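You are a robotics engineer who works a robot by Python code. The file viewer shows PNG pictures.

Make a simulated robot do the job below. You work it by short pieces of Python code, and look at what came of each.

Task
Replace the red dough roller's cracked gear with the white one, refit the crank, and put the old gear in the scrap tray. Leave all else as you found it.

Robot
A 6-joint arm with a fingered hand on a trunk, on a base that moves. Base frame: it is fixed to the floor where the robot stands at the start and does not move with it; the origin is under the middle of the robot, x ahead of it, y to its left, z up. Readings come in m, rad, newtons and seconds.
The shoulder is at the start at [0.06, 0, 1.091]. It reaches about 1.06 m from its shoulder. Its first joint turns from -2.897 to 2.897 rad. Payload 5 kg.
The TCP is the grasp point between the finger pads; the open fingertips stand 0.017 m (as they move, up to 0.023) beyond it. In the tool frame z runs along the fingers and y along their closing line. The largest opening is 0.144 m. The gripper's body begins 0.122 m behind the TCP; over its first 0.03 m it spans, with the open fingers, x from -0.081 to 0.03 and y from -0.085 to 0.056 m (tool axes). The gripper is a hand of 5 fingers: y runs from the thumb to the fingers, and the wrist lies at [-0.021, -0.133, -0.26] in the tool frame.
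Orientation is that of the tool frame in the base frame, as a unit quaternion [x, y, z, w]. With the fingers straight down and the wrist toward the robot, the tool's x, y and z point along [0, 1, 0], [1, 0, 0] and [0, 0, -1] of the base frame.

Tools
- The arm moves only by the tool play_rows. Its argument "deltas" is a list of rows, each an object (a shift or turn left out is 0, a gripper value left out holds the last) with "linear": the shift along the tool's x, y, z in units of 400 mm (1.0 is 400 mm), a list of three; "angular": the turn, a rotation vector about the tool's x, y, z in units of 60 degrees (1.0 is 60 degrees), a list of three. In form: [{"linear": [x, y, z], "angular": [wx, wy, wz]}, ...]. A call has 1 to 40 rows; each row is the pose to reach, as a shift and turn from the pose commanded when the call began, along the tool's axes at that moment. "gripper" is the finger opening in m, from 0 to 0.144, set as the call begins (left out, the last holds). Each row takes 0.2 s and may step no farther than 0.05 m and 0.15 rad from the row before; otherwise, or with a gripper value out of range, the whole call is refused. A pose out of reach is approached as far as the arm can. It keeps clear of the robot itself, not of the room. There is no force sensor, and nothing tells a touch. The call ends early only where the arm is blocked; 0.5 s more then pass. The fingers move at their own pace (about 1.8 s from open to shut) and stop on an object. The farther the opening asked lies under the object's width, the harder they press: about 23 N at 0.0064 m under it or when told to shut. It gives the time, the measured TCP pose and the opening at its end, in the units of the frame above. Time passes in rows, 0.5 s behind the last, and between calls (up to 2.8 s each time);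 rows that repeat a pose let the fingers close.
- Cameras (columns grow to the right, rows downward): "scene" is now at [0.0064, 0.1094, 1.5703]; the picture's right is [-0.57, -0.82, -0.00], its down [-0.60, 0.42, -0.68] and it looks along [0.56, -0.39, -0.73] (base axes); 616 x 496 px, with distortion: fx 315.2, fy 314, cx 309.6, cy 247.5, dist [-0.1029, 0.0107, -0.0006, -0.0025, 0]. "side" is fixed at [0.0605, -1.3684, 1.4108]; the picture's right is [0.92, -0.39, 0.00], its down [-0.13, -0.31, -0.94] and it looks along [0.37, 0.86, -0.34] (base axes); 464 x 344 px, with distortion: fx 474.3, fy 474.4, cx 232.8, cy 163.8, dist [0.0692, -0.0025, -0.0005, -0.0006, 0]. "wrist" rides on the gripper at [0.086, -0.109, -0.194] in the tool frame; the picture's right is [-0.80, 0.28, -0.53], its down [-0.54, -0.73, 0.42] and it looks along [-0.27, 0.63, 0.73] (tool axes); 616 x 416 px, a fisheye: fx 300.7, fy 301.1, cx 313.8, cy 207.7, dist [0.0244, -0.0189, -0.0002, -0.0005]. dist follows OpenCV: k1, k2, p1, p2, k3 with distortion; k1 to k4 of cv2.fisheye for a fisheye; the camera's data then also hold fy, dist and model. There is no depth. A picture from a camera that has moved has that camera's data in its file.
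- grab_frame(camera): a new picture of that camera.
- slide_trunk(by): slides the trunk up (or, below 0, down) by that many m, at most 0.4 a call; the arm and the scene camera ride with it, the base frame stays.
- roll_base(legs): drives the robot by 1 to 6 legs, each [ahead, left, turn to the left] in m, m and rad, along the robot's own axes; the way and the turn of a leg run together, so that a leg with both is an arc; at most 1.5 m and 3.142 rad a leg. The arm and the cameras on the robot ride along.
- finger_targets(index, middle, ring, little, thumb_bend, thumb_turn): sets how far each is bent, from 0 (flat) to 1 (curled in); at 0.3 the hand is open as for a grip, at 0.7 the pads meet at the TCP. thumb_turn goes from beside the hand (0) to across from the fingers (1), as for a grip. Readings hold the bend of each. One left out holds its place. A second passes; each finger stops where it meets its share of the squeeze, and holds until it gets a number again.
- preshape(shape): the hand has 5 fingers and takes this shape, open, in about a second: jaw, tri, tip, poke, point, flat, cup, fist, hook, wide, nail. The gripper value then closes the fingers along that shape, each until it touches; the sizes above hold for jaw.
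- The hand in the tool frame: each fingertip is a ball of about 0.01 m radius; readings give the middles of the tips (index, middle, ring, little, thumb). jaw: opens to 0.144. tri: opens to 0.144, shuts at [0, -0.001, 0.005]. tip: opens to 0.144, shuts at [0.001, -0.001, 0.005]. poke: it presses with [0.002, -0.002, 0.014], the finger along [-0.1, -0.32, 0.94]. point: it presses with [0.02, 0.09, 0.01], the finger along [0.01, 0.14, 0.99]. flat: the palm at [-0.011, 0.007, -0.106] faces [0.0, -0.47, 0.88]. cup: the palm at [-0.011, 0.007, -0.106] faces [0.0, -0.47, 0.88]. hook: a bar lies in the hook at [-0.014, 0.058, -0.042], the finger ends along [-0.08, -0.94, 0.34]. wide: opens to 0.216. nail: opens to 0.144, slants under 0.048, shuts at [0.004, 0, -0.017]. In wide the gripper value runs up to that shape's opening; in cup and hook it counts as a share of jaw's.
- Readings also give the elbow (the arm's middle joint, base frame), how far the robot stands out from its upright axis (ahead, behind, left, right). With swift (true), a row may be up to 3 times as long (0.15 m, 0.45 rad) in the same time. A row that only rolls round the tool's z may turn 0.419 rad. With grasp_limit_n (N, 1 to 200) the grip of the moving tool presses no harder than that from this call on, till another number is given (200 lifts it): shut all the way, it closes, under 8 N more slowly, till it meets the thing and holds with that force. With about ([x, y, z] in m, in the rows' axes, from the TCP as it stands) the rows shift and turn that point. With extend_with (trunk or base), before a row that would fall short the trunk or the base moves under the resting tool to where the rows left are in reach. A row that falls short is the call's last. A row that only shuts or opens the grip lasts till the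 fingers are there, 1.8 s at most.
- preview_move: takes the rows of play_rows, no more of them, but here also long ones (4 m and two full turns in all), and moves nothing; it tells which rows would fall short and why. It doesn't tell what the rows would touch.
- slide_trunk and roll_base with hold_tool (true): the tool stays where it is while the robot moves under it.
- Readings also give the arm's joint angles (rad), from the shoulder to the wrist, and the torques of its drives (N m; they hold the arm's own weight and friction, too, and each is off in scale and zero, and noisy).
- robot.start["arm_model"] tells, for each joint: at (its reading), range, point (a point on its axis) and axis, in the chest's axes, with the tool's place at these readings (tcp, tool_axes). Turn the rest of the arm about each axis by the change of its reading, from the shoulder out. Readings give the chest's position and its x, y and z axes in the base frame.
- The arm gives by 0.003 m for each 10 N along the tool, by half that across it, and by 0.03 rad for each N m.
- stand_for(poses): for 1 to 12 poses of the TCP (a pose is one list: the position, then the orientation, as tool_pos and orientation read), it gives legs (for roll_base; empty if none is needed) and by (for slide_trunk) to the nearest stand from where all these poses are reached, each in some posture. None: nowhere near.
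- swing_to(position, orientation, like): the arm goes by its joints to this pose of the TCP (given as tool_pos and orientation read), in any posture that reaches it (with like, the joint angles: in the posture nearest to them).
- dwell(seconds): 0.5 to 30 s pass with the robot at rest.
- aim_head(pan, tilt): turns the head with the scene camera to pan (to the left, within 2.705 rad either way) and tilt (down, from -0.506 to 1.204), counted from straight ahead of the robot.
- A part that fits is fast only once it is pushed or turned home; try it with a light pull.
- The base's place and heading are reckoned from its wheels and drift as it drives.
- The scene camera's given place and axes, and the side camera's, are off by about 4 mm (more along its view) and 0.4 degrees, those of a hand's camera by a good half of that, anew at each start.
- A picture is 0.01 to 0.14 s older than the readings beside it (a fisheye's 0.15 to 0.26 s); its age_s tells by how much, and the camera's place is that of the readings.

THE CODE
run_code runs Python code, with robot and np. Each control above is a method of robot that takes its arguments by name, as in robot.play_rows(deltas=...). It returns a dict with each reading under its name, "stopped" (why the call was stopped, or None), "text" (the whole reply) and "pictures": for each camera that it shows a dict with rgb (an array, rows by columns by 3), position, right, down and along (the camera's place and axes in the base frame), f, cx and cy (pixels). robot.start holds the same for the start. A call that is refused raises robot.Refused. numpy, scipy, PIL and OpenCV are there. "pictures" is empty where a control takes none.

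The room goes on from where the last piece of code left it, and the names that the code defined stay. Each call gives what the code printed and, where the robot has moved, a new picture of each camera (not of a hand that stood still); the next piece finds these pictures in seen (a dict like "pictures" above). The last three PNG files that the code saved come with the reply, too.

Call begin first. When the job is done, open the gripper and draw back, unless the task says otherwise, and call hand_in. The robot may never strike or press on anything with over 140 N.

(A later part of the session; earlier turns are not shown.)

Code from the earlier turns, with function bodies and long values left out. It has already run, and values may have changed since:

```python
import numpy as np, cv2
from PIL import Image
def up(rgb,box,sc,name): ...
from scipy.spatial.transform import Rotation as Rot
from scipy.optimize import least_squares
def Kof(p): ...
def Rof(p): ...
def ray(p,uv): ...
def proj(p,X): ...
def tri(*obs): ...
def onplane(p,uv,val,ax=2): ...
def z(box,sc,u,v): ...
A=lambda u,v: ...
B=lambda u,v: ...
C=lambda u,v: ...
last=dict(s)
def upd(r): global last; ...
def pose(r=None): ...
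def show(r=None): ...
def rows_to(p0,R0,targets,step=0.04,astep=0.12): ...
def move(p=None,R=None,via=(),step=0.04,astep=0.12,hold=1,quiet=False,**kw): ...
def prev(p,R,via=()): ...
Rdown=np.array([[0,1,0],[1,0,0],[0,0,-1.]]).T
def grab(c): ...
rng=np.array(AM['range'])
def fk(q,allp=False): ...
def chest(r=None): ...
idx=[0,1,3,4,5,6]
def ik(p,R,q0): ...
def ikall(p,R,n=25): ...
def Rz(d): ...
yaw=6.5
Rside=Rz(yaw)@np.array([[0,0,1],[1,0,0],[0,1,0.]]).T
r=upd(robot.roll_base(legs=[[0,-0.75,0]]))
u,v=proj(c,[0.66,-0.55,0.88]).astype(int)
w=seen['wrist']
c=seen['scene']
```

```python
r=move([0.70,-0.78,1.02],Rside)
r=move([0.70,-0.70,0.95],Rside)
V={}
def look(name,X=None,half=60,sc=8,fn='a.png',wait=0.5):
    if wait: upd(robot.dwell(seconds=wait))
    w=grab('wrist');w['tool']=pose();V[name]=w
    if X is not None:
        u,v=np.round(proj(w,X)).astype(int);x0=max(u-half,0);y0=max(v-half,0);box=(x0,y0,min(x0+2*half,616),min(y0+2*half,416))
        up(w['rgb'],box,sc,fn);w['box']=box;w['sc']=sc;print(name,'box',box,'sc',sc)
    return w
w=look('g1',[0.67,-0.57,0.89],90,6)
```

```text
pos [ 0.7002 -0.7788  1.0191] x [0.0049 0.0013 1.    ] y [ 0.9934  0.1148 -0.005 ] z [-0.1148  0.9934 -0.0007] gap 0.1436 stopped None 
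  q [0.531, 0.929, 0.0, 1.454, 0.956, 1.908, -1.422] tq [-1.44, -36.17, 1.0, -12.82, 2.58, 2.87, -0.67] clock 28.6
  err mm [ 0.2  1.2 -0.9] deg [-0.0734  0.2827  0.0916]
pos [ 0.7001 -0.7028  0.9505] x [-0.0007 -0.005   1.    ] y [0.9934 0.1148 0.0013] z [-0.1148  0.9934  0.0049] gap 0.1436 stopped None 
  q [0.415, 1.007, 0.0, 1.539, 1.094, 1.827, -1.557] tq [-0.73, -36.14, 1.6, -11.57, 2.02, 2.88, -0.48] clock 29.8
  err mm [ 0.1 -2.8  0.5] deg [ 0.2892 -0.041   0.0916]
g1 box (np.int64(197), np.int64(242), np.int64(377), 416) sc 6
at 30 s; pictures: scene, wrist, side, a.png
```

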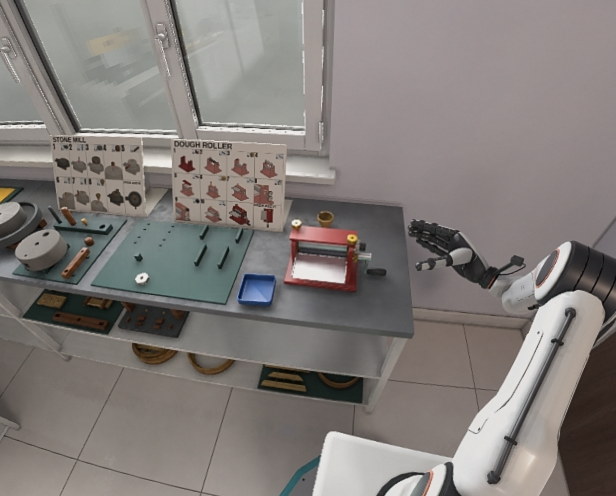

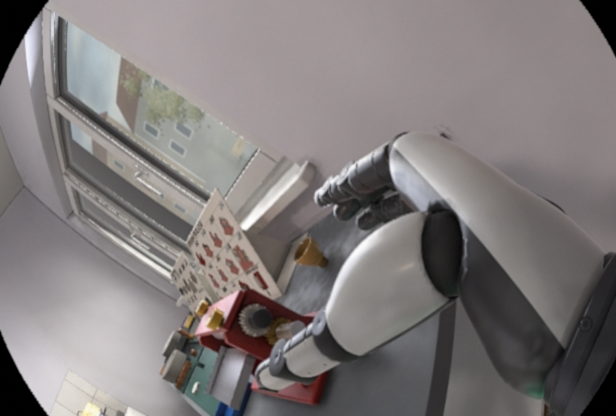

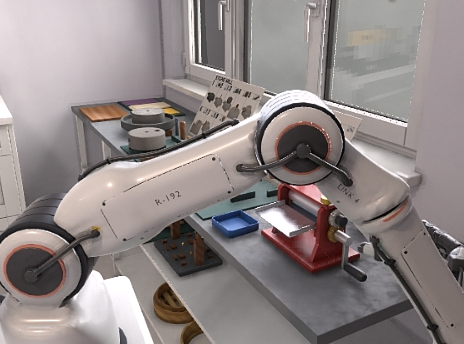

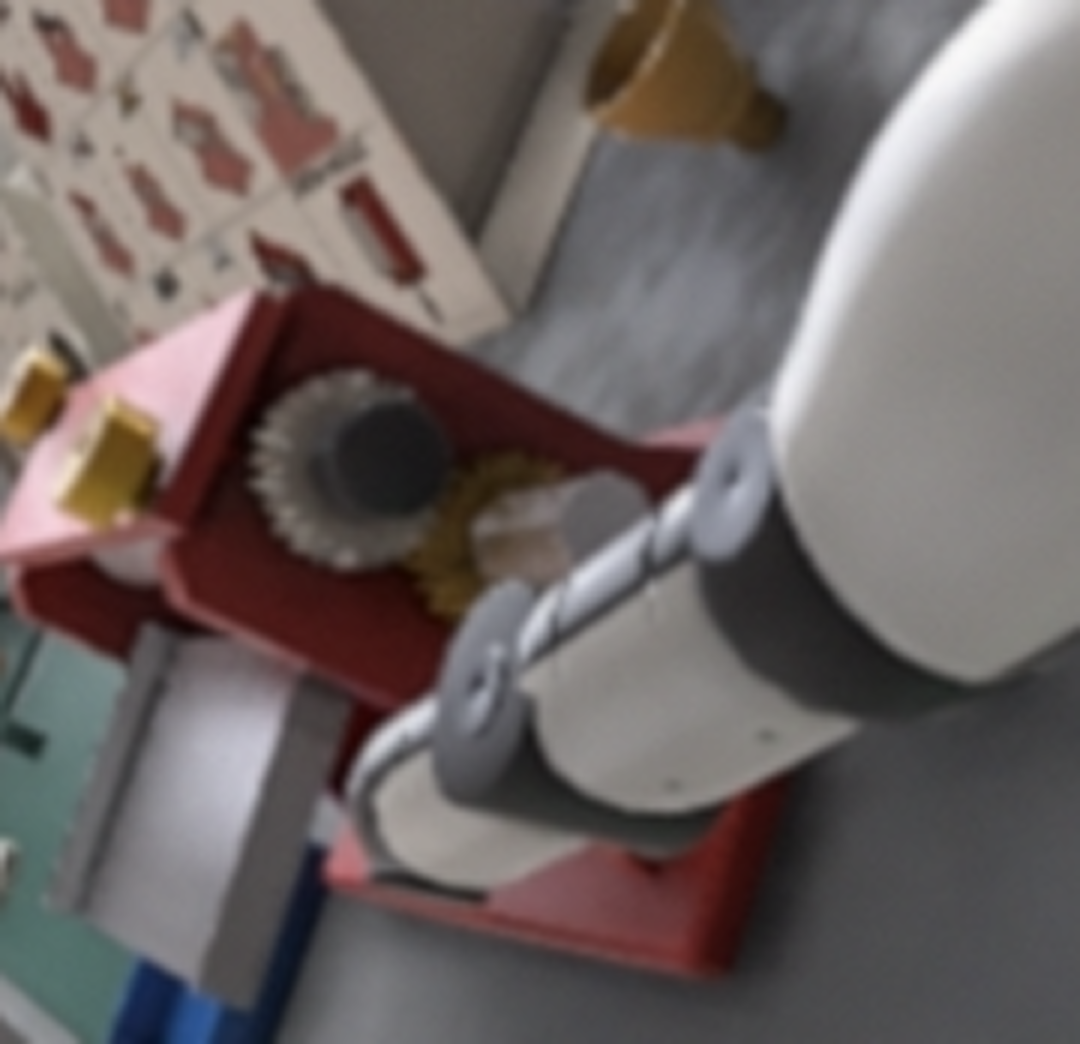

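```python
def rect(p,X,span=0.16,n=800,upv=(0,0,1),fn=None,gamma=1.0):
    X=np.array(X,float);o=np.array(p['position']);al=X-o;D=np.linalg.norm(al);al/=D
    rt=np.cross(al,upv);rt/=np.linalg.norm(rt);dn=np.cross(al,rt);f=n*D/span
    uu,vv=np.meshgrid(np.arange(n)-(n-1)/2,np.arange(n)-(n-1)/2)
    d=al+uu[...,None]/f*rt+vv[...,None]/f*dn
    uv=proj(p,o+d.reshape(-1,3)).reshape(n,n,2).astype(np.float32)
    im=cv2.remap(p['rgb'],uv[...,0],uv[...,1],cv2.INTER_CUBIC)
    if gamma!=1: im=(255*(im/255.)**gamma).astype(np.uint8)
    v=dict(rgb=im,position=o,right=rt,down=dn,along=al,f=f,fy=f,cx=(n-1)/2,cy=(n-1)/2,dist=np.zeros(5),model='radial',tool=p.get('tool'))
    if fn: Image.fromarray(im).save(fn)
    return v
def shot(name,wait=0.5):
    if wait: upd(robot.dwell(seconds=wait))
    w=grab('wrist');w['tool']=pose();V[name]=w;return w
RV={}
G0=np.array([0.675,-0.56,0.895])
RV['g1']=rect(V['g1'],G0,0.24,900,fn='a.png',gamma=0.7)
r=move([0.77,-0.66,0.925],Rside)
shot('g2');RV['g2']=rect(V['g2'],G0,0.24,900,fn='b.png',gamma=0.7)
p,R,pts=fk(last['joint angles'],True);cp,cR=chest();print(cp+pts@cR.T)
```

```text
pos [ 0.7747 -0.6599  0.9267] x [-0.0029 -0.0012  1.    ] y [0.9932 0.1168 0.0031] z [-0.1168  0.9932  0.0008] gap 0.1437 stopped None 
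  q [0.307, 1.173, 0.0, 1.26, 1.22, 1.716, -1.403] tq [-1.17, -38.71, 1.0, -13.22, 2.1, 3.02, -0.53] clock 31.9
  err mm [4.7 0.1 1.7] deg [ 0.0669 -0.1683  0.206 ]
[[ 0.0649 -0.7401  0.92  ]
 [ 0.0652 -0.74    1.0916]
 [ 0.1585 -0.7696  1.1325]
 [ 0.3907 -0.8432  1.1921]
 [ 0.5002 -0.8781  1.1174]
 [ 0.6725 -0.933   0.9051]
 [ 0.7079 -0.8727  0.9052]]
at 32 s; pictures: scene, wrist, side, a.png, b.png
```

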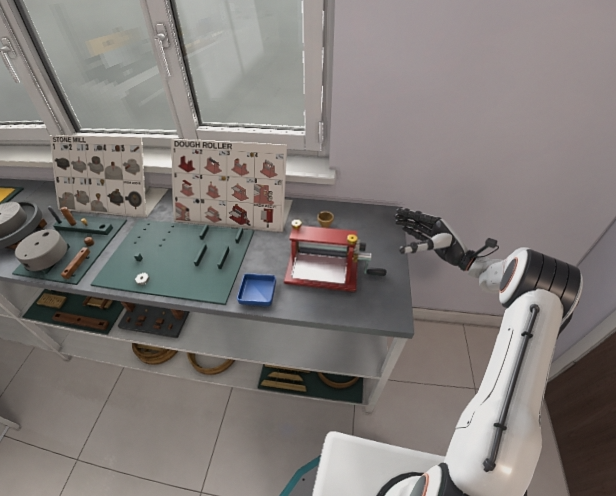

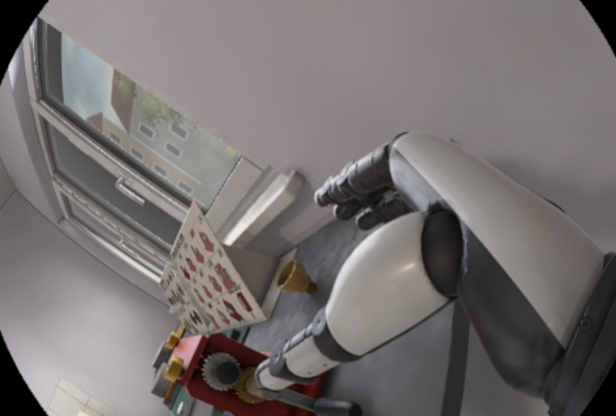

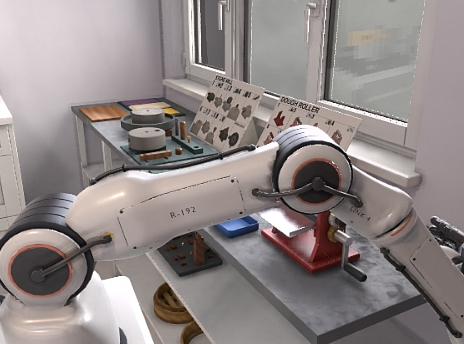

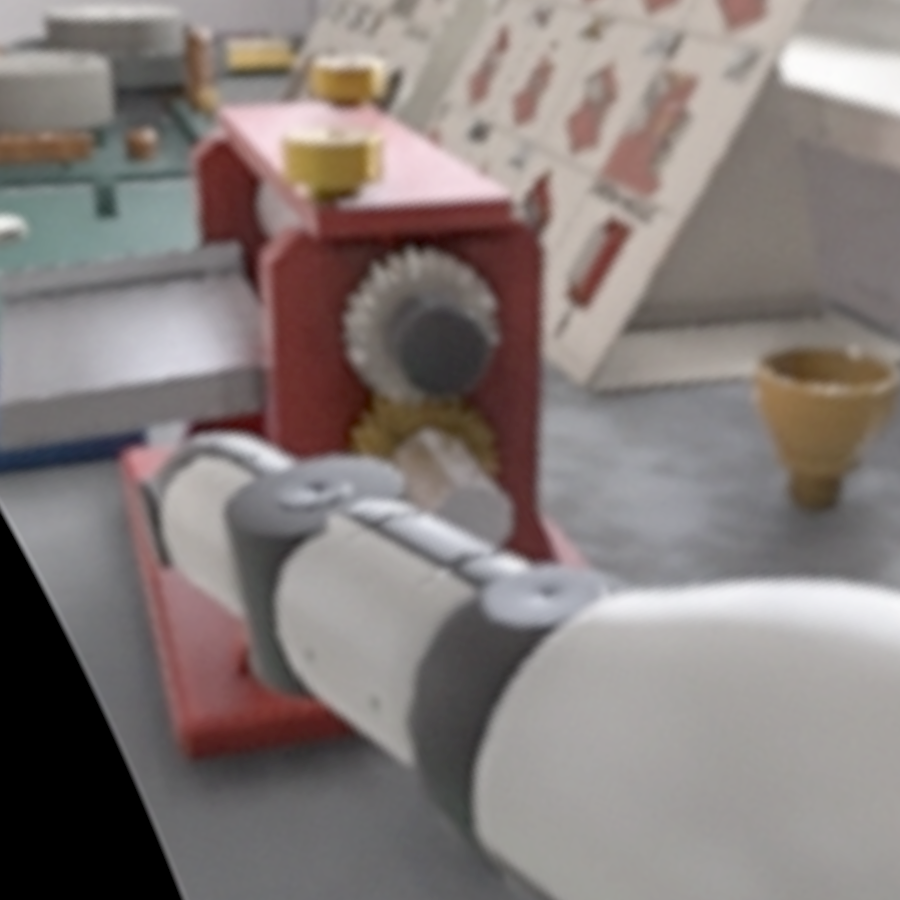

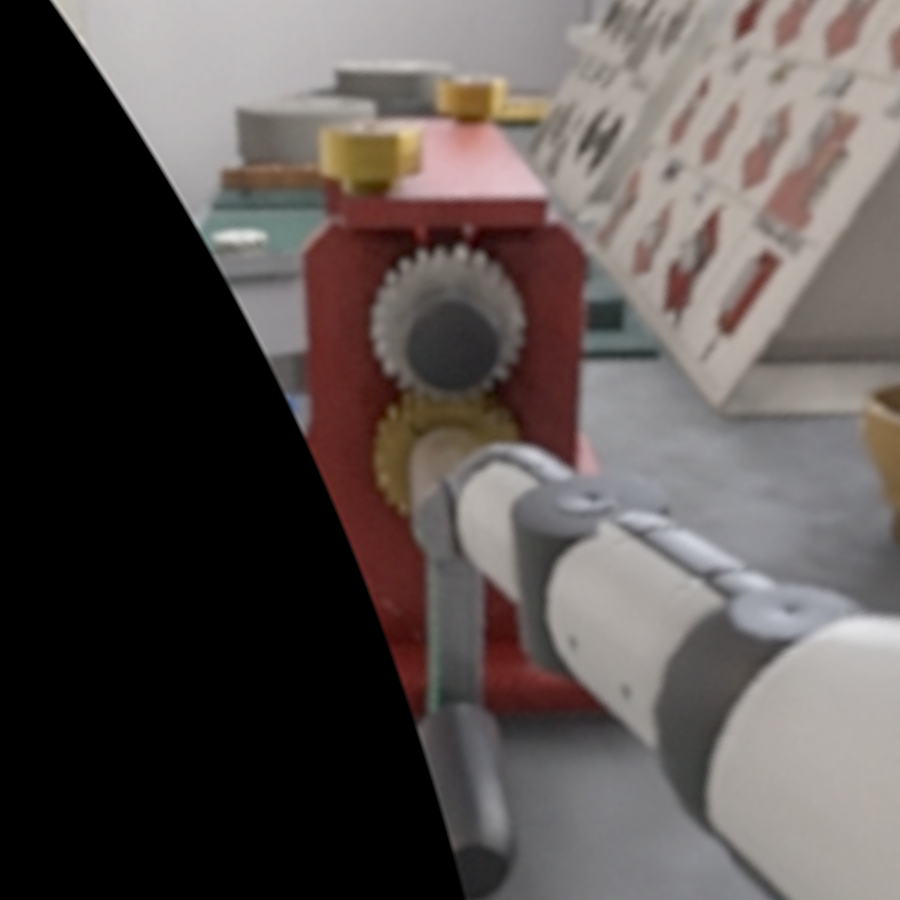

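```python
def T(**k): return tri(*[(RV[n],uv) for n,uv in k.items()])
print('cap',T(g1=(445,352),g2=(453,348)))
print('topF',T(g1=(314,208),g2=(345,200)),'topB',T(g1=(512,201),g2=(545,199)))
print('nutL',T(g1=(349,60),g2=(472,80)),'nutR',T(g1=(333,135),g2=(371,128)))
print('funnel',T(g1=(828,362),g2=(935,405)))
def tool_for_cam(cam,X,px,roll):
    w0=dict(V['g1']);p,R=V['g1']['tool'];d_t=R.T@ray(w0,px)[1];c_t=R.T@(w0['position']-p)
    d=np.array(X)-cam;d/=np.linalg.norm(d)
    # zero roll: camera-to-TCP offset points to the right of the view
    e_t=-c_t-(-c_t@d_t)*d_t;e_t/=np.linalg.norm(e_t)
    e=np.cross(d,[0,0,1]);e/=np.linalg.norm(e);e=Rot.from_rotvec(-d*np.radians(roll)).apply(e)
    Rn=np.array([d,e,np.cross(d,e)]).T@np.array([d_t,e_t,np.cross(d_t,e_t)])
    return cam-Rn@c_t,Rn
HB=np.array([[x,y,zz] for x in(-0.082,0.034) for y in(-0.094,0.103) for zz in(-0.184,0.016)])
G0=np.array([0.675,-0.55,0.895])
for cam,px,roll in[([0.66,-0.71,0.97],(130,180),25),([0.66,-0.71,0.96],(130,180),40),([0.62,-0.70,0.96],(130,180),40)]:
    p,R=tool_for_cam(np.array(cam),G0,px,roll);print(p,'\n',R);print((p+HB@R.T).round(3))
    print('tips',(p+np.array(last['fingertips'])@R.T).round(3),'wrist',p+R@[-0.021,-0.133,-0.26])
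    q,e,sv=ik(cR.T@(p-cp),cR.T@R,last['joint angles']);print(q,e,sv);print(cp+fk(q,True)[2][3:]@cR.T)
```

```text
cap (array([ 0.6754, -0.5511,  0.92  ]), array([0.0005, 0.0005]))
topF (array([ 0.6442, -0.5249,  0.9544]), array([0.0007, 0.0007])) topB (array([ 0.6994, -0.5237,  0.9545]), array([0.0011, 0.0011]))
nutL (array([ 0.6741, -0.3504,  0.9738]), array([0.0007, 0.0007])) nutR (array([ 0.6509, -0.5164,  0.9727]), array([0.0009, 0.0009]))
funnel (array([ 0.8602, -0.3957,  0.8553]), array([0.0006, 0.0006]))
[ 0.8089 -0.5266  0.9458] 
 [[-0.8909 -0.1102  0.4407]
 [ 0.207   0.7651  0.6098]
 [-0.4044  0.6345 -0.6587]]
[[ 0.811 -0.728  1.041]
 [ 0.899 -0.606  0.909]
 [ 0.79  -0.577  1.165]
 [ 0.878 -0.455  1.034]
 [ 0.708 -0.704  0.994]
 [ 0.796 -0.582  0.862]
 [ 0.686 -0.553  1.119]
 [ 0.774 -0.431  0.987]]
tips [[ 0.794 -0.46   0.99 ]
 [ 0.816 -0.464  1.   ]
 [ 0.835 -0.471  1.015]
 [ 0.843 -0.494  1.039]
 [ 0.819 -0.588  0.891]] wrist [ 0.7277 -0.7912  1.0412]
[ 0.0734  0.9802  0.      1.2021  1.0875  1.5507 -3.002 ] 0.010332194282262525 0.07106382911683919
[[ 0.3802 -0.7632  1.2556]
 [ 0.5098 -0.7728  1.212 ]
 [ 0.7373 -0.7897  1.0516]
 [ 0.7564 -0.7235  1.0393]]
[ 0.7899 -0.5118  0.9756] 
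 [[-0.785  -0.34    0.5179]
 [ 0.1338  0.7231  0.6776]
 [-0.6049  0.6012 -0.5221]]
[[ 0.791 -0.715  1.065]
 [ 0.895 -0.58   0.96 ]
 [ 0.724 -0.573  1.183]
 [ 0.828 -0.437  1.079]
 [ 0.7   -0.7    0.995]
 [ 0.803 -0.564  0.89 ]
 [ 0.633 -0.557  1.113]
 [ 0.736 -0.422  1.009]]
tips [[ 0.758 -0.449  1.016]
 [ 0.777 -0.451  1.031]
 [ 0.792 -0.457  1.05 ]
 [ 0.797 -0.48   1.075]
 [ 0.819 -0.57   0.924]] wrist [ 0.717  -0.787   1.0441]
[ 0.0478  0.9643  0.      1.1083  0.9602  1.6284 -3.002 ] 0.05129616984370494 0.0664056001527432
[[ 0.3781 -0.755   1.2606]
 [ 0.5119 -0.7614  1.2315]
 [ 0.7559 -0.7733  1.097 ]
 [ 0.7678 -0.7058  1.0825]]
[ 0.7962 -0.5415  0.9752] 
 [[-0.7253 -0.1438  0.6733]
 [ 0.3285  0.7871  0.5221]
 [-0.605   0.5998 -0.5236]]
[[ 0.745 -0.738  1.065]
 [ 0.88  -0.634  0.96 ]
 [ 0.717 -0.583  1.183]
 [ 0.852 -0.479  1.078]
 [ 0.661 -0.7    0.995]
 [ 0.796 -0.596  0.89 ]
 [ 0.633 -0.545  1.113]
 [ 0.767 -0.441  1.008]]
tips [[ 0.781 -0.472  1.016]
 [ 0.8   -0.479  1.031]
 [ 0.813 -0.489  1.049]
 [ 0.811 -0.512  1.074]
 [ 0.81  -0.605  0.924]] wrist [ 0.6555 -0.7888  1.0443]
[ 0.0623  0.776   0.      1.4135  1.1911  1.3412 -3.002 ] 0.05418110327732696 0.07533008984178213
[[ 0.3407 -0.7572  1.3163]
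 [ 0.4701 -0.7653  1.2717]
 [ 0.6966 -0.7796  1.1097]
 [ 0.7245 -0.7178  1.0923]]
at 32 s; pictures: none, as the robot has not moved
```

```python
p,R=tool_for_cam(np.array([0.675,-0.71,0.965]),G0,(150,200),12);print(p,R)
print('tips',(p+np.array(last['fingertips'])@R.T).round(3),'wrist',p+R@[-0.021,-0.133,-0.26]);print((p+HB@R.T).round(3))
q,e,sv=ik(cR.T@(p-cp),cR.T@R,last['joint angles']);print(q,e,sv)
via=[([0.78,-0.68,1.0],Rside),(p+[0.01,-0.08,0.05],R)]
t=prev(p,R,via)
if t.startswith('every'):
    move([0.78,-0.68,1.0],Rside,gripper=0.02,hold=4)
    move(p,R,via=via[1:])
    shot('g3');RV['g3']=rect(V['g3'],G0,0.16,1000,fn='a.png',gamma=0.7)
```

```text
[ 0.8    -0.5159  0.9091] [[-0.9786  0.0209  0.2048]
 [ 0.153   0.7396  0.6554]
 [-0.1377  0.6727 -0.727 ]]
tips [[ 0.794 -0.452  0.959]
 [ 0.818 -0.454  0.962]
 [ 0.84  -0.461  0.971]
 [ 0.856 -0.483  0.991]
 [ 0.799 -0.575  0.851]] wrist [ 0.7645 -0.7879  1.0115]
[[ 0.841 -0.719  0.991]
 [ 0.882 -0.588  0.846]
 [ 0.845 -0.573  1.123]
 [ 0.886 -0.442  0.978]
 [ 0.727 -0.701  0.975]
 [ 0.768 -0.57   0.83 ]
 [ 0.731 -0.555  1.107]
 [ 0.772 -0.424  0.962]]
[ 0.0686  1.1343  0.      1.0188  0.985   1.6544 -2.7752] 1.5029823696609634e-12 0.06207766310062806
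every row is in reach
fingertips at the last pose, as now bent (base frame): [[0.792, -0.451, 0.96], [0.817, -0.454, 0.963], [0.838, -0.461, 0.972], [0.854, -0.484, 0.992], [0.797, -0.575, 0.852]]
pos [ 0.7795 -0.68    1.0019] x [-0.0009 -0.0011  1.    ] y [0.9934 0.1148 0.0011] z [-0.1148  0.9934  0.0009] gap 0.0382 stopped None 
  q [0.333, 1.038, 0.0, 1.297, 1.185, 1.719, -1.302] tq [-1.09, -37.74, 1.77, -14.15, 2.42, 2.82, -0.57] clock 34.1
  err mm [-0.5  0.   1.9] deg [ 0.0604 -0.0539  0.0916]
pos [ 0.801  -0.5167  0.9069] x [-0.9775  0.1611 -0.136 ] y [0.0281 0.7386 0.6735] z [ 0.209   0.6546 -0.7265] gap 0.02 stopped None 
  q [0.068, 1.131, 0.0, 1.025, 0.993, 1.646, -2.772] tq [-0.61, -40.43, 1.2, -14.78, 2.97, 2.84, -0.19] clock 38.3
  err mm [ 1.0421 -0.7693 -2.186 ] deg [ 0.0682  0.0897 -0.4702]
at 39 s; pictures: scene, wrist, side, a.png
```

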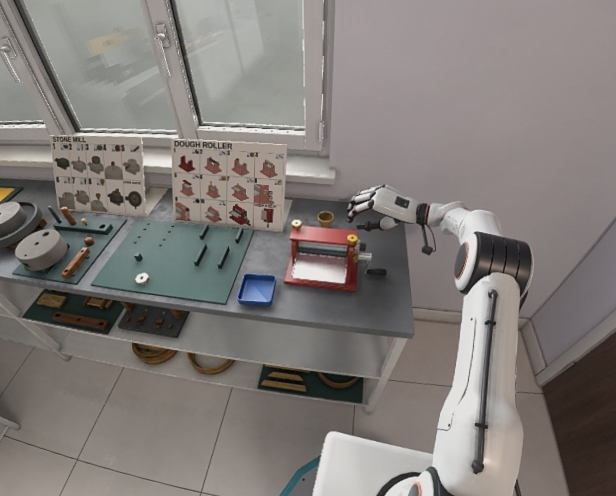

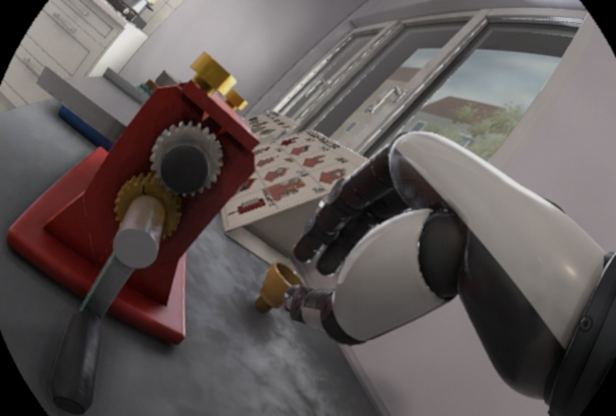

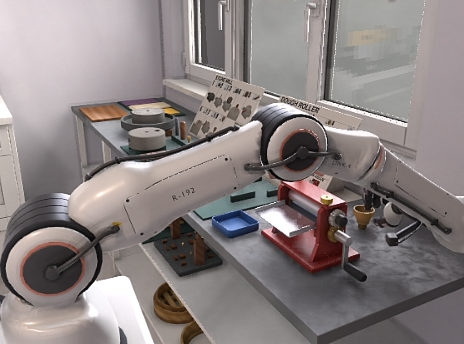

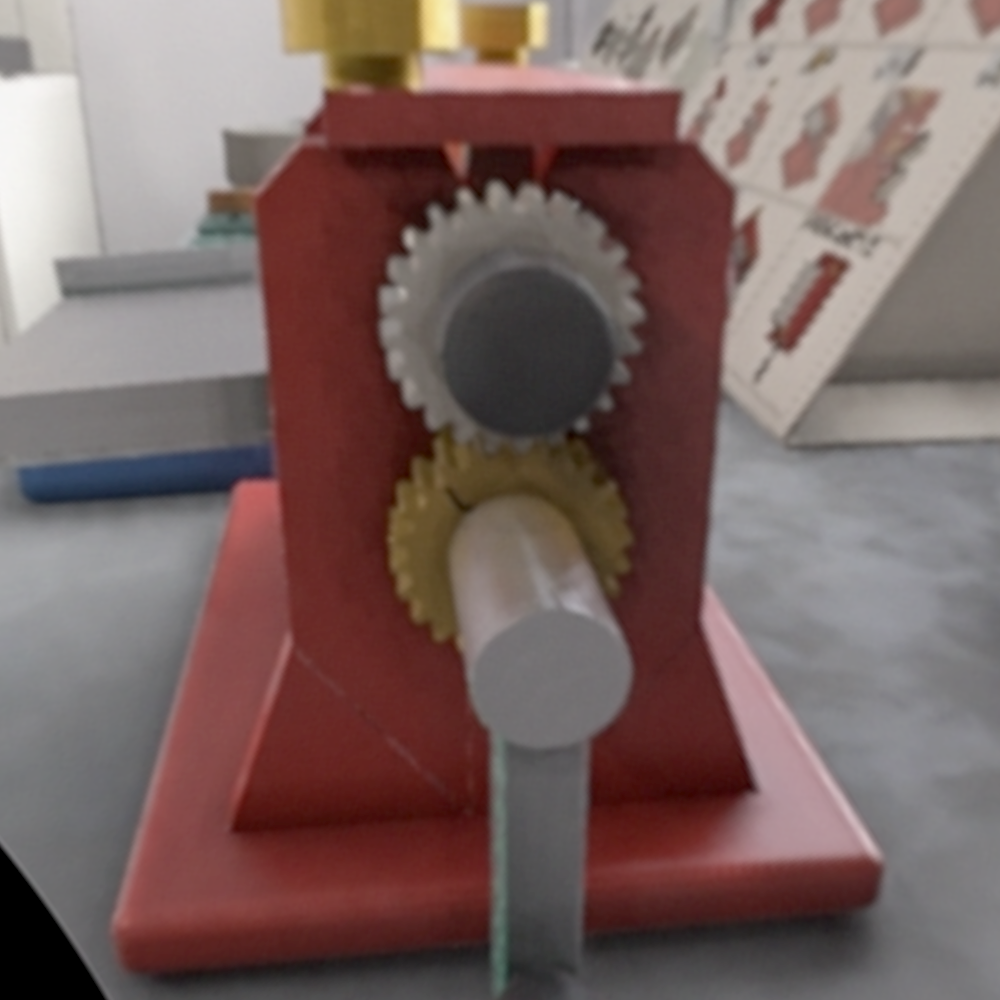

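```python
def chk(p,R):
    cp,cR=chest();q,e,sv=ik(cR.T@(p-cp),cR.T@R,last['joint angles']);print('p',p,'q',q.round(2),'e',round(e,4),'sv',round(sv,3))
    print(' tips',(p+np.array(last['fingertips'])@R.T).round(3).tolist(),'wrist',(p+R@[-0.021,-0.133,-0.26]).round(3));return q,e
G0=np.array([0.675,-0.555,0.885])
p4,R4=tool_for_cam(np.array([0.59,-0.68,0.97]),G0,(150,200),5);chk(p4,R4)
p5,R5=tool_for_cam(np.array([0.53,-0.60,0.97]),G0+[0,-0.02,-0.01],(150,200),5);chk(p5,R5)
prev(p5,R5,[(p4,R4)])
```

```text
p [ 0.7964 -0.6027  0.8816] q [ 0.1   0.78  0.    1.7   1.69  1.07 -2.85] e 0.0 sv 0.069
 tips [[0.805, -0.584, 0.888], [0.821, -0.6, 0.89], [0.835, -0.618, 0.895], [0.844, -0.639, 0.912], [0.786, -0.613, 0.866]] wrist [ 0.621 -0.795  1.014]
p [ 0.7233 -0.6958  0.8708] q [ 0.06  0.47  0.    2.14  2.63  0.66 -3.  ] e 0.0496 sv 0.05
 tips [[0.743, -0.689, 0.876], [0.743, -0.711, 0.878], [0.74, -0.734, 0.883], [0.732, -0.755, 0.902], [0.708, -0.696, 0.856]] wrist [ 0.471 -0.702  1.019]
would fall short: row 5, 6 (row 5: joint 6 at its end (1 is at the shoulder); short by 0.04 m and 0.279 rad; another posture of the arm reaches the last pose; with extend_with the robot looks for a place from which the rows are in reach)
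fingertips at the last pose, as now bent (base frame): [[0.742, -0.688, 0.877], [0.741, -0.711, 0.879], [0.739, -0.734, 0.886], [0.731, -0.755, 0.902], [0.706, -0.696, 0.857]]
at 39 s; pictures: scene, wrist, side
```

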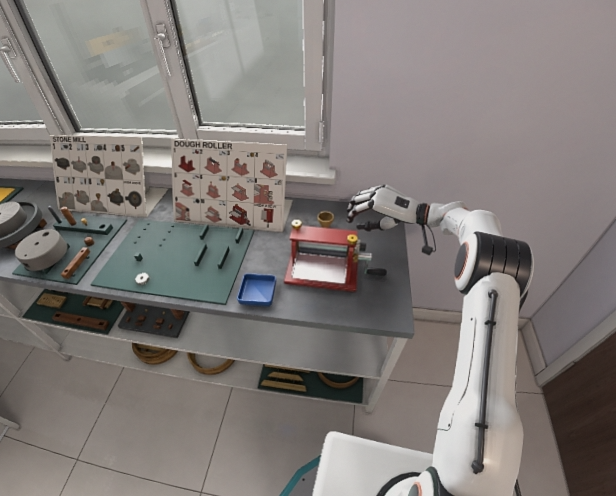

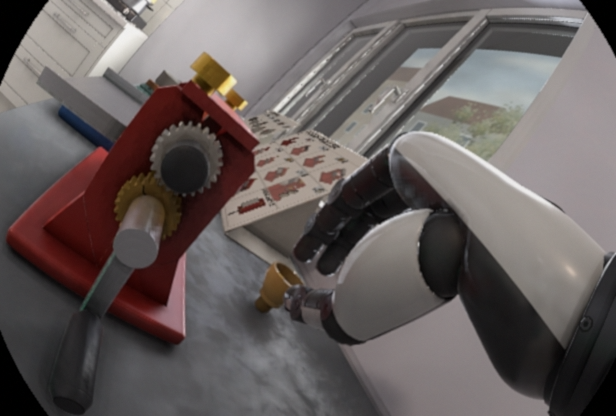

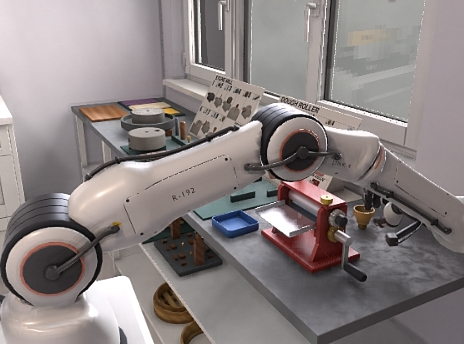

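```python
move(p4,R4)
shot('g4');RV['g4']=rect(V['g4'],G0+[0,-0.01,-0.01],0.2,1000,fn='a.png',gamma=0.7)
RV['g3']=rect(V['g3'],G0+[0,-0.01,-0.015],0.2,1000,fn='b.png',gamma=0.7)
Rtop=Rz(6.5)@Rdown
p5=np.array([0.685,-0.68,0.91])
for a in np.linspace(0,1,6):
    Ri=R4@Rot.from_rotvec(Rot.from_matrix(R4.T@Rtop).as_rotvec()*a).as_matrix();chk(p4+(p5-p4)*a+[0,0,0.04],Ri)
```

```text
pos [ 0.7951 -0.6005  0.8838] x [-0.6999  0.7127 -0.0462] y [0.5575 0.5856 0.5885] z [ 0.4464  0.3862 -0.8072] gap 0.02 stopped None 
  q [0.096, 0.771, 0.0, 1.712, 1.7, 1.068, -2.855] tq [-1.58, -34.45, 1.3, -14.02, 1.55, 2.85, -0.19] clock 40.4
  err mm [-1.3358  2.2403  2.2247] deg [0.1188 0.0227 0.0856]
p [ 0.7964 -0.6027  0.9216] q [ 0.1   0.7   0.    1.72  1.65  1.04 -2.77] e 0.0 sv 0.068
 tips [[0.805, -0.584, 0.928], [0.821, -0.6, 0.93], [0.835, -0.618, 0.935], [0.844, -0.639, 0.952], [0.786, -0.613, 0.906]] wrist [ 0.621 -0.795  1.054]
p [ 0.7741 -0.6182  0.9273] q [ 0.08  0.57  0.    1.83  1.72  0.82 -2.61] e 0.0 sv 0.056
 tips [[0.786, -0.6, 0.931], [0.8, -0.618, 0.933], [0.812, -0.638, 0.937], [0.82, -0.659, 0.954], [0.761, -0.627, 0.913]] wrist [ 0.593 -0.781  1.09 ]
p [ 0.7519 -0.6336  0.9329] q [ 0.05  0.46  0.    1.9   1.73  0.6  -2.38] e 0.0 sv 0.041
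 tips [[0.766, -0.617, 0.935], [0.778, -0.637, 0.935], [0.788, -0.658, 0.939], [0.795, -0.679, 0.957], [0.736, -0.641, 0.921]] wrist [ 0.572 -0.764  1.124]
p [ 0.7296 -0.6491  0.9386] q [ 0.02  0.38  0.    1.94  1.56  0.38 -1.99] e 0.0 sv 0.027
 tips [[0.746, -0.635, 0.938], [0.755, -0.655, 0.938], [0.763, -0.677, 0.942], [0.77, -0.699, 0.959], [0.712, -0.655, 0.929]] wrist [ 0.56  -0.747  1.156]
p [ 0.7073 -0.6645  0.9443] q [-0.02  0.31  0.    1.94  0.89  0.25 -1.15] e 0.0 sv 0.019
 tips [[0.725, -0.653, 0.941], [0.731, -0.674, 0.941], [0.736, -0.697, 0.945], [0.743, -0.718, 0.963], [0.688, -0.668, 0.937]] wrist [ 0.554 -0.731  1.185]
p [ 0.685 -0.68   0.95 ] q [-0.05  0.28  0.    1.92  0.05  0.35 -0.27] e 0.0 sv 0.029
 tips [[0.704, -0.671, 0.944], [0.707, -0.693, 0.945], [0.71, -0.716, 0.949], [0.715, -0.737, 0.967], [0.664, -0.682, 0.946]] wrist [ 0.555 -0.716  1.21 ]
at 41 s; pictures: scene, wrist, side, a.png, b.png
```

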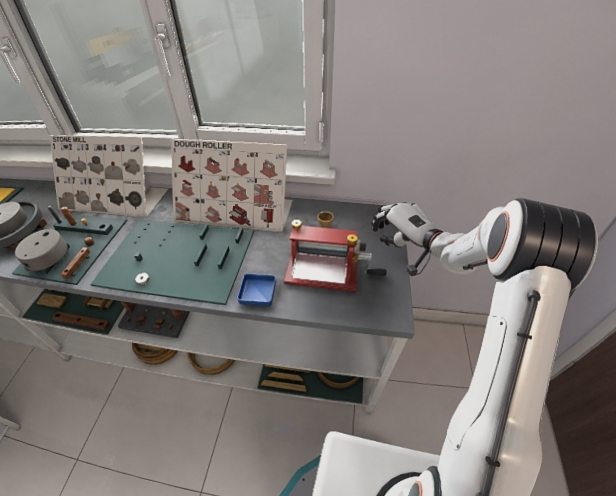

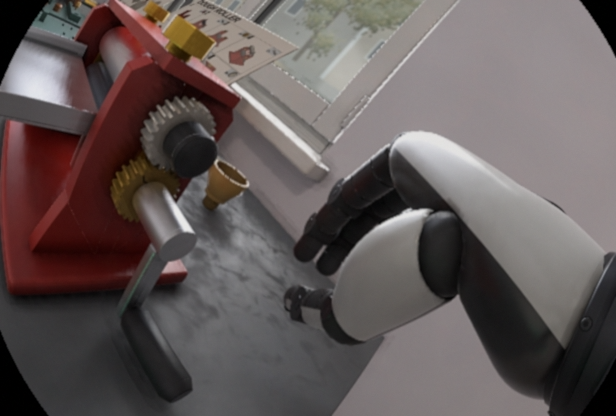

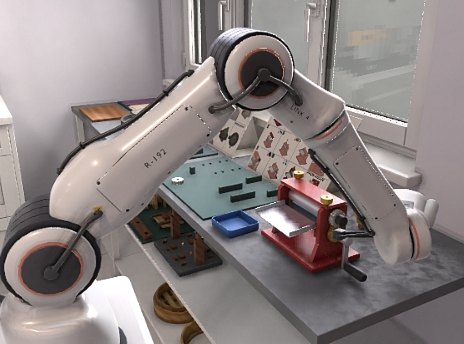

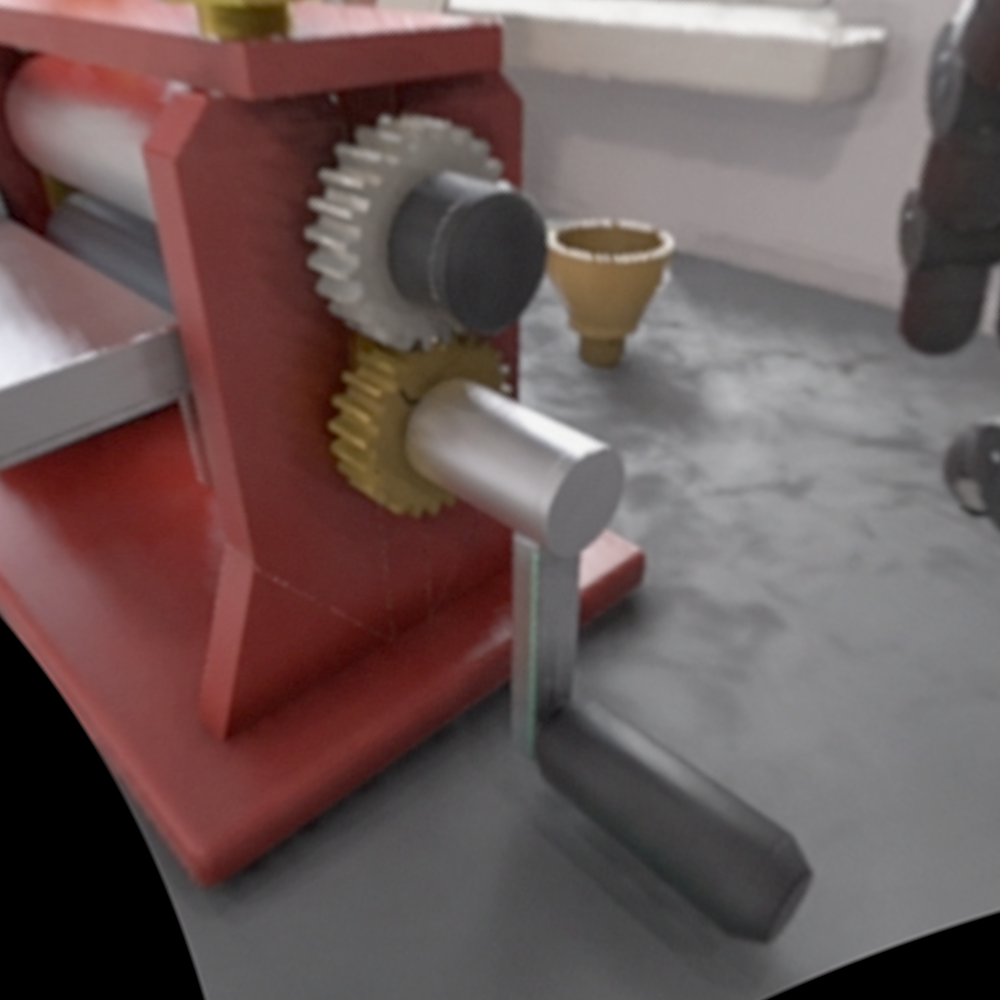

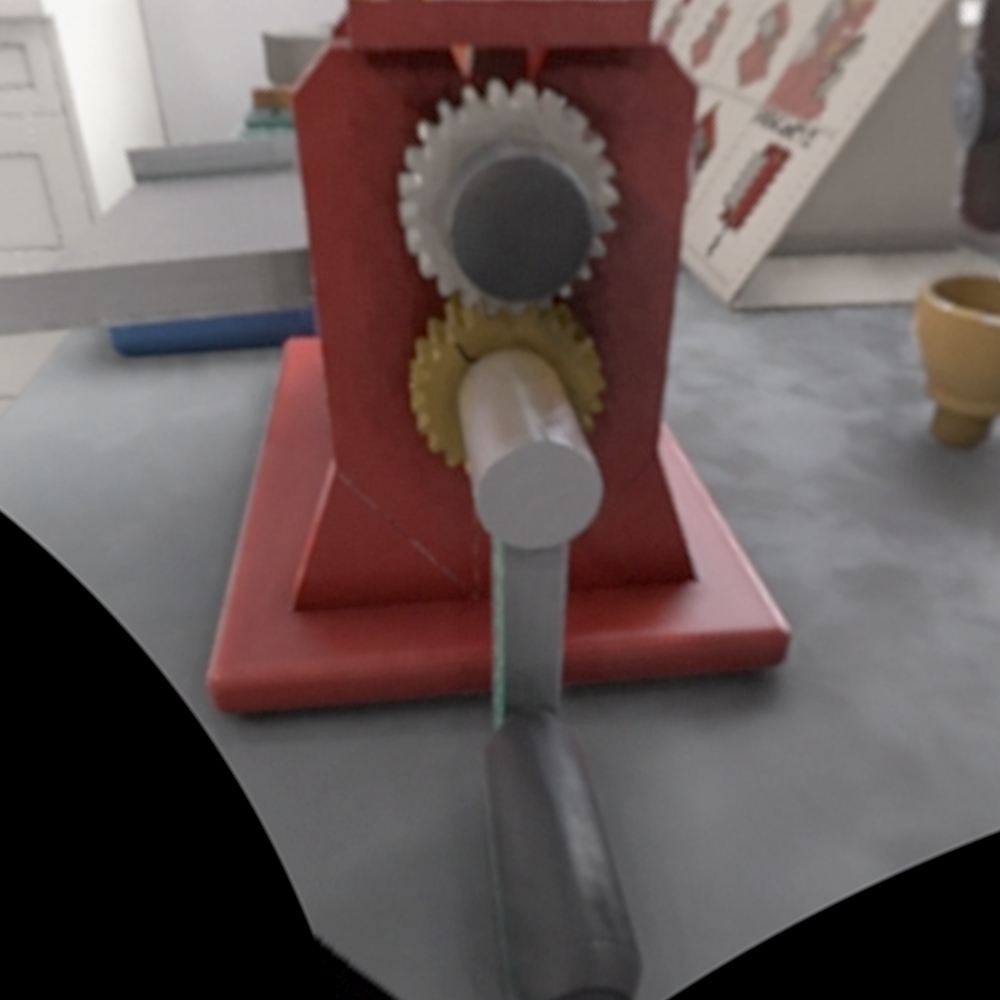

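```python
for dz in(0,-0.12,-0.2,-0.28):
    print('dz',dz)
    for nm,p,R in[('cur',*pose()),('top',[0.68,-0.57,0.88],Rtop),('top2',[0.68,-0.68,0.81],Rtop),('side',[0.675,-0.53,0.88],Rside),('tray',[0.52,-0.27,0.83],Rz(40)@Rdown),('gear',[0.48,0.1,0.81],Rz(60)@Rdown)]:
        cp,cR=chest();q,e,sv=ik(cR.T@(np.array(p)-cp-[0,0,dz]),cR.T@R,[0,0.5,0,1.8,0.5,1,-1]);pts=cp+[0,0,dz]+fk(q,True)[2]@cR.T
        print('  ',nm,q.round(2),round(e,4),round(sv,3),'elbow',pts[3].round(2),'w',pts[5].round(2))
```

```text
dz 0
   cur [ 0.1   0.77  0.    1.71  1.7   1.07 -2.85] 0.0 0.069 elbow [ 0.34 -0.77  1.32] w [ 0.62 -0.79  1.02]
   top [-0.27  0.42  0.    1.92 -0.57  0.21  0.58] 0.0 0.018 elbow [ 0.24 -0.69  1.4 ] w [ 0.55 -0.61  1.14]
   top2 [-0.05  0.52  0.    1.98  1.82  0.05 -1.9 ] 0.0 0.004 elbow [ 0.28 -0.73  1.38] w [ 0.55 -0.72  1.07]
   side [ 0.13  1.06  0.    1.71  1.43  1.72 -1.76] 0.0 0.096 elbow [ 0.39 -0.78  1.23] w [ 0.57 -0.8   0.86]
   tray [-0.79  0.55  0.    1.87 -0.62  0.11  0.64] 0.0 0.009 elbow [ 0.22 -0.58  1.37] w [ 0.43 -0.37  1.09]
   gear [-1.15  1.3   0.    0.61  2.86 -0.54 -2.56] 0.0413 0.031 elbow [ 0.21 -0.42  1.15] w [ 0.37 -0.06  1.04]
dz -0.12
   cur [ 0.1   0.55  0.    1.72  1.56  0.98 -2.57] 0.0 0.065 elbow [ 0.28 -0.76  1.25] w [ 0.62 -0.79  1.02]
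   top [-0.27  0.25  0.    1.83 -0.35  0.5   0.19] 0.0 0.041 elbow [ 0.19 -0.71  1.3 ] w [ 0.55 -0.61  1.14]
   top2 [-0.05  0.3   0.    1.95  0.09  0.29 -0.29] 0.0 0.024 elbow [ 0.21 -0.73  1.3 ] w [ 0.55 -0.72  1.07]
   side [ 0.13  0.77  0.    1.85  1.43  1.65 -1.59] 0.0 0.096 elbow [ 0.34 -0.77  1.2 ] w [ 0.57 -0.8   0.86]
   tray [-0.79  0.35  0.    1.82 -0.26  0.38  0.13] 0.0 0.032 elbow [ 0.18 -0.63  1.29] w [ 0.43 -0.37  1.09]
   gear [-1.1   1.35  0.    0.21 -0.31  0.99 -0.19] 0.0237 0.0 elbow [ 0.23 -0.42  1.01] w [ 0.41 -0.06  1.05]
dz -0.2
   cur [ 0.1   0.44  0.    1.68  1.42  0.95 -2.35] 0.0 0.063 elbow [ 0.25 -0.76  1.2 ] w [ 0.62 -0.79  1.02]
   top [-0.27  0.18  0.    1.71 -0.34  0.72  0.07] 0.0 0.057 elbow [ 0.16 -0.71  1.23] w [ 0.55 -0.61  1.14]
   top2 [-0.05  0.19  0.    1.87 -0.03  0.5  -0.27] 0.0 0.041 elbow [ 0.17 -0.73  1.23] w [ 0.55 -0.72  1.07]
   side [ 0.13  0.6   0.    1.89  1.43  1.59 -1.43] 0.0 0.095 elbow [ 0.29 -0.77  1.16] w [ 0.57 -0.8   0.86]
   tray [-0.79  0.26  0.    1.73 -0.26  0.59  0.02] 0.0 0.048 elbow [ 0.16 -0.65  1.22] w [ 0.43 -0.37  1.09]
   gear [-1.1   1.25  0.    0.21 -0.33  1.07 -0.22] 0.0312 0.0 elbow [ 0.22 -0.43  0.96] w [ 0.41 -0.07  1.05]
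dz -0.28
   cur [ 0.1   0.36  0.    1.58  1.26  0.95 -2.11] 0.0 0.062 elbow [ 0.22 -0.75  1.13] w [ 0.62 -0.79  1.02]
   top [-0.27  0.15  0.    1.55 -0.38  0.94 -0.04] 0.0 0.071 elbow [ 0.15 -0.71  1.16] w [ 0.55 -0.61  1.14]
   top2 [-0.05  0.12  0.    1.75 -0.11  0.72 -0.3 ] 0.0 0.057 elbow [ 0.15 -0.73  1.16] w [ 0.55 -0.72  1.07]
   side [ 0.13  0.44  0.    1.89  1.41  1.52 -1.25] 0.0 0.095 elbow [ 0.25 -0.76  1.11] w [ 0.57 -0.8   0.86]
   tray [-0.79  0.2   0.    1.6  -0.29  0.8  -0.07] 0.0 0.064 elbow [ 0.14 -0.66  1.15] w [ 0.43 -0.37  1.09]
   gear [-1.1   1.16  0.    0.21 -0.34  1.12 -0.23] 0.043 0.0 elbow [ 0.22 -0.44  0.92] w [ 0.4  -0.09  1.04]
at 41 s; pictures: none, as the robot has not moved
```

```python
for b in([0.03,-0.6,0.87],[0.03,-0.55,0.87],[0.03,-0.55,0.93],[0.0,-0.5,0.87]):
    print('chest',b)
    for nm,p,R in[('top',[0.68,-0.57,0.88],Rtop),('top2',[0.68,-0.68,0.81],Rtop),('side',[0.675,-0.53,0.88],Rside),('sidefar',[0.69,-0.68,0.92],Rside),('tray',[0.52,-0.27,0.83],Rz(20)@Rdown),('gear',[0.48,0.1,0.81],Rz(60)@Rdown)]:
        q,e,sv=ik(np.array(p)-b,R,[0,0.5,0,1.8,0.5,1,-1]);pts=b+fk(q,True)[2]
        print('  ',nm,q.round(2),round(e,4),round(sv,3),'elbow',pts[3].round(2),'w',pts[5].round(2))
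```

```text
chest [0.03, -0.6, 0.87]
   top [ 0.02  0.05  0.    1.82 -0.06  0.74 -0.4 ] 0.0 0.057 elbow [ 0.15 -0.6   1.22] w [ 0.55 -0.61  1.14]
   top2 [ 0.25  0.14  0.    1.88  0.26  0.63 -0.83] 0.0 0.05 elbow [ 0.18 -0.62  1.21] w [ 0.55 -0.72  1.07]
   side [ 0.4   0.58  0.    1.85  1.11  1.79 -1.43] 0.0 0.095 elbow [ 0.3  -0.69  1.14] w [ 0.57 -0.8   0.86]
   sidefar [ 0.62  0.71  0.    1.51  0.85  2.01 -1.32] 0.0 0.088 elbow [ 0.3  -0.75  1.11] w [ 0.59 -0.95  0.9 ]
   tray [-0.7  -0.06  0.    2.06 -0.57  0.65  0.46] 0.0 0.049 elbow [ 0.1  -0.59  1.23] w [ 0.4  -0.34  1.09]
   gear [-1.03  0.7   0.    1.08 -0.21  0.84 -0.24] 0.0 0.057 elbow [ 0.22 -0.38  1.12] w [ 0.43 -0.03  1.07]
chest [0.03, -0.55, 0.87]
   top [ 0.12  0.06  0.    1.81  0.03  0.77 -0.57] 0.0 0.059 elbow [ 0.15 -0.56  1.22] w [ 0.55 -0.61  1.14]
   top2 [ 0.35  0.18  0.    1.83  0.32  0.69 -0.98] 0.0 0.054 elbow [ 0.19 -0.58  1.21] w [ 0.55 -0.72  1.07]
   side [ 0.49  0.63  0.    1.77  1.01  1.87 -1.42] 0.0 0.094 elbow [ 0.3  -0.66  1.13] w [ 0.57 -0.8   0.86]
   sidefar [ 0.68  0.78  0.    1.37  0.77  2.09 -1.31] 0.0 0.083 elbow [ 0.31 -0.72  1.09] w [ 0.59 -0.95  0.9 ]
   tray [-0.6  -0.14  0.    2.14 -0.46  0.61  0.31] 0.0 0.045 elbow [ 0.08 -0.56  1.23] w [ 0.4  -0.34  1.09]
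   gear [-0.99  0.56  0.    1.3  -0.14  0.74 -0.28] 0.0 0.064 elbow [ 0.21 -0.36  1.15] w [ 0.43 -0.03  1.07]
chest [0.03, -0.55, 0.93]
   top [ 0.12  0.1   0.    1.9   0.13  0.6  -0.6 ] 0.0 0.048 elbow [ 0.16 -0.56  1.28] w [ 0.55 -0.61  1.14]
   top2 [ 0.35  0.25  0.    1.9   0.49  0.55 -1.09] 0.0 0.044 elbow [ 0.21 -0.59  1.26] w [ 0.55 -0.72  1.07]
   side [ 0.49  0.74  0.    1.76  1.01  1.87 -1.53] 0.0 0.094 elbow [ 0.33 -0.67  1.16] w [ 0.57 -0.8   0.86]
   sidefar [ 0.68  0.88  0.    1.37  0.77  2.08 -1.39] 0.0 0.083 elbow [ 0.32 -0.74  1.13] w [ 0.59 -0.95  0.9 ]
   tray [-0.6  -0.07  0.    2.23 -0.52  0.44  0.48] 0.0 0.034 elbow [ 0.1  -0.54  1.29] w [ 0.4  -0.34  1.09]
   gear [-0.99  0.61  0.    1.38 -0.08  0.6  -0.26] 0.0 0.052 elbow [ 0.22 -0.35  1.2 ] w [ 0.43 -0.03  1.07]
chest [0.0, -0.5, 0.87]
   top [ 0.22  0.16  0.    1.68  0.09  0.82 -0.72] 0.0 0.064 elbow [ 0.15 -0.52  1.21] w [ 0.55 -0.61  1.14]
   top2 [ 0.42  0.3   0.    1.67  0.32  0.76 -1.06] 0.0 0.06 elbow [ 0.19 -0.56  1.2 ] w [ 0.55 -0.72  1.07]
   side [ 0.54  0.74  0.    1.58  0.95  1.92 -1.36] 0.0 0.091 elbow [ 0.29 -0.64  1.11] w [ 0.57 -0.8   0.86]
   sidefar [ 0.71  0.95  0.    1.08  0.75  2.15 -1.21] 0.0 0.071 elbow [ 0.3  -0.7   1.04] w [ 0.59 -0.95  0.9 ]
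   tray [-0.45 -0.14  0.    2.14 -0.27  0.58  0.04] 0.0 0.042 elbow [ 0.05 -0.5   1.23] w [ 0.4  -0.34  1.09]
   gear [-0.9   0.49  0.    1.41 -0.03  0.71 -0.42] 0.0 0.06 elbow [ 0.18 -0.34  1.16] w [ 0.43 -0.03  1.07]
at 41 s; pictures: none, as the robot has not moved
```

```python
p,R=pose();move(p+[0,-0.06,0.10],R)
r=upd(robot.slide_trunk(by=-0.2,hold_tool=True));show()
move([0.69,-0.72,1.0],Rtop)
r=upd(robot.roll_base(legs=[[0.025,0.15,0]],hold_tool=True));print(r['text'])
move([0.69,-0.68,0.90],Rtop)
shot('g5');RV['g5']=rect(V['g5'],G0+[0,-0.02,-0.01],0.2,1000,fn='a.png',gamma=0.7)
```

```text
pos [ 0.7979 -0.6618  0.9852] x [-0.6988  0.7135 -0.0504] y [0.5566 0.5867 0.5881] z [ 0.4492  0.383  -0.8072] gap 0.02 stopped None 
  q [0.202, 0.606, 0.0, 1.682, 1.454, 1.082, -2.601] tq [-1.69, -32.79, 1.04, -15.13, 2.23, 2.73, -0.15] clock 42.1
  err mm [ 2.5 -1.8  1.2] deg [0. 0. 0.]
pos [ 0.798  -0.6618  0.9854] x [-0.6982  0.714  -0.0529] y [0.5565 0.5877 0.5873] z [ 0.4504  0.3806 -0.8077] gap 0.02 stopped None 
  q [0.202, 0.375, 0.0, 1.508, 1.145, 1.072, -2.087] tq [-1.33, -30.04, 1.12, -18.08, 2.84, 1.38, -0.29] clock 45.7
pos [ 0.6887 -0.7194  1.0004] x [-0.1185  0.9929  0.0073] y [ 0.9929  0.1186 -0.0038] z [-0.0047  0.0068 -1.    ] gap 0.0202 stopped None 
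  q [0.035, 0.127, 0.0, 1.485, -0.157, 1.044, -0.478] tq [-1.59, -24.72, 1.12, -19.22, 0.34, -1.43, -0.26] clock 47.8
  err mm [-1.3  0.6  0.4] deg [0.3906 0.2656 0.309 ]
clock: 51.5
tool_pos: [0.6885, -0.7235, 1.0004]
orientation: [0.665, 0.747, 0.001, -0.004]
finger_gap: 0.0202
shape: jaw
bend: [0.65, 0.64, 0.64, 0.64, 0.64, 1.0]
fingertips: [[0.0072, 0.0195, 0.0063], [-0.0153, 0.0205, 0.0052], [-0.0384, 0.0205, 0.0009], [-0.0605, 0.0237, -0.0174], [0.0008, -0.0206, 0.0043]]
joint angles: [0.344, 0.14, 0.0, 1.47, 0.028, 1.136, -0.881]
joint torques: [-1.38, -24.03, 0.38, -19.18, 0.92, -1.16, -0.14]
elbow: [0.1696, -0.6238, 1.2408]
trunk travel left (down, up): [-0.302, 0.288]
robot x, y, heading: [0.0301, -0.5935, -0.005]
stands out: [0.739, 0.319, 0.319, 0.319]
chest position: [0.0275, -0.5922, 0.8944]
chest axes: [[1.0, -0.0031, -0.001], [0.0031, 1.0, -0.0001], [0.001, 0.0001, 1.0]]
head pan, tilt: [0.248, 0.798]
pos [ 0.6874 -0.6799  0.901 ] x [-0.1186  0.9929 -0.003 ] y [0.9929 0.1186 0.0027] z [ 0.003  -0.0027 -1.    ] gap 0.0202 stopped None 
  q [0.253, 0.112, 0.0, 1.745, 0.134, 0.812, -0.785] tq [-1.27, -23.16, 0.93, -18.46, 0.75, -1.26, -0.28] clock 52.5
  err mm [-2.6  0.1  1. ] deg [-0.1526 -0.1709  0.309 ]
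at 53 s; pictures: scene, wrist, side, a.png
```

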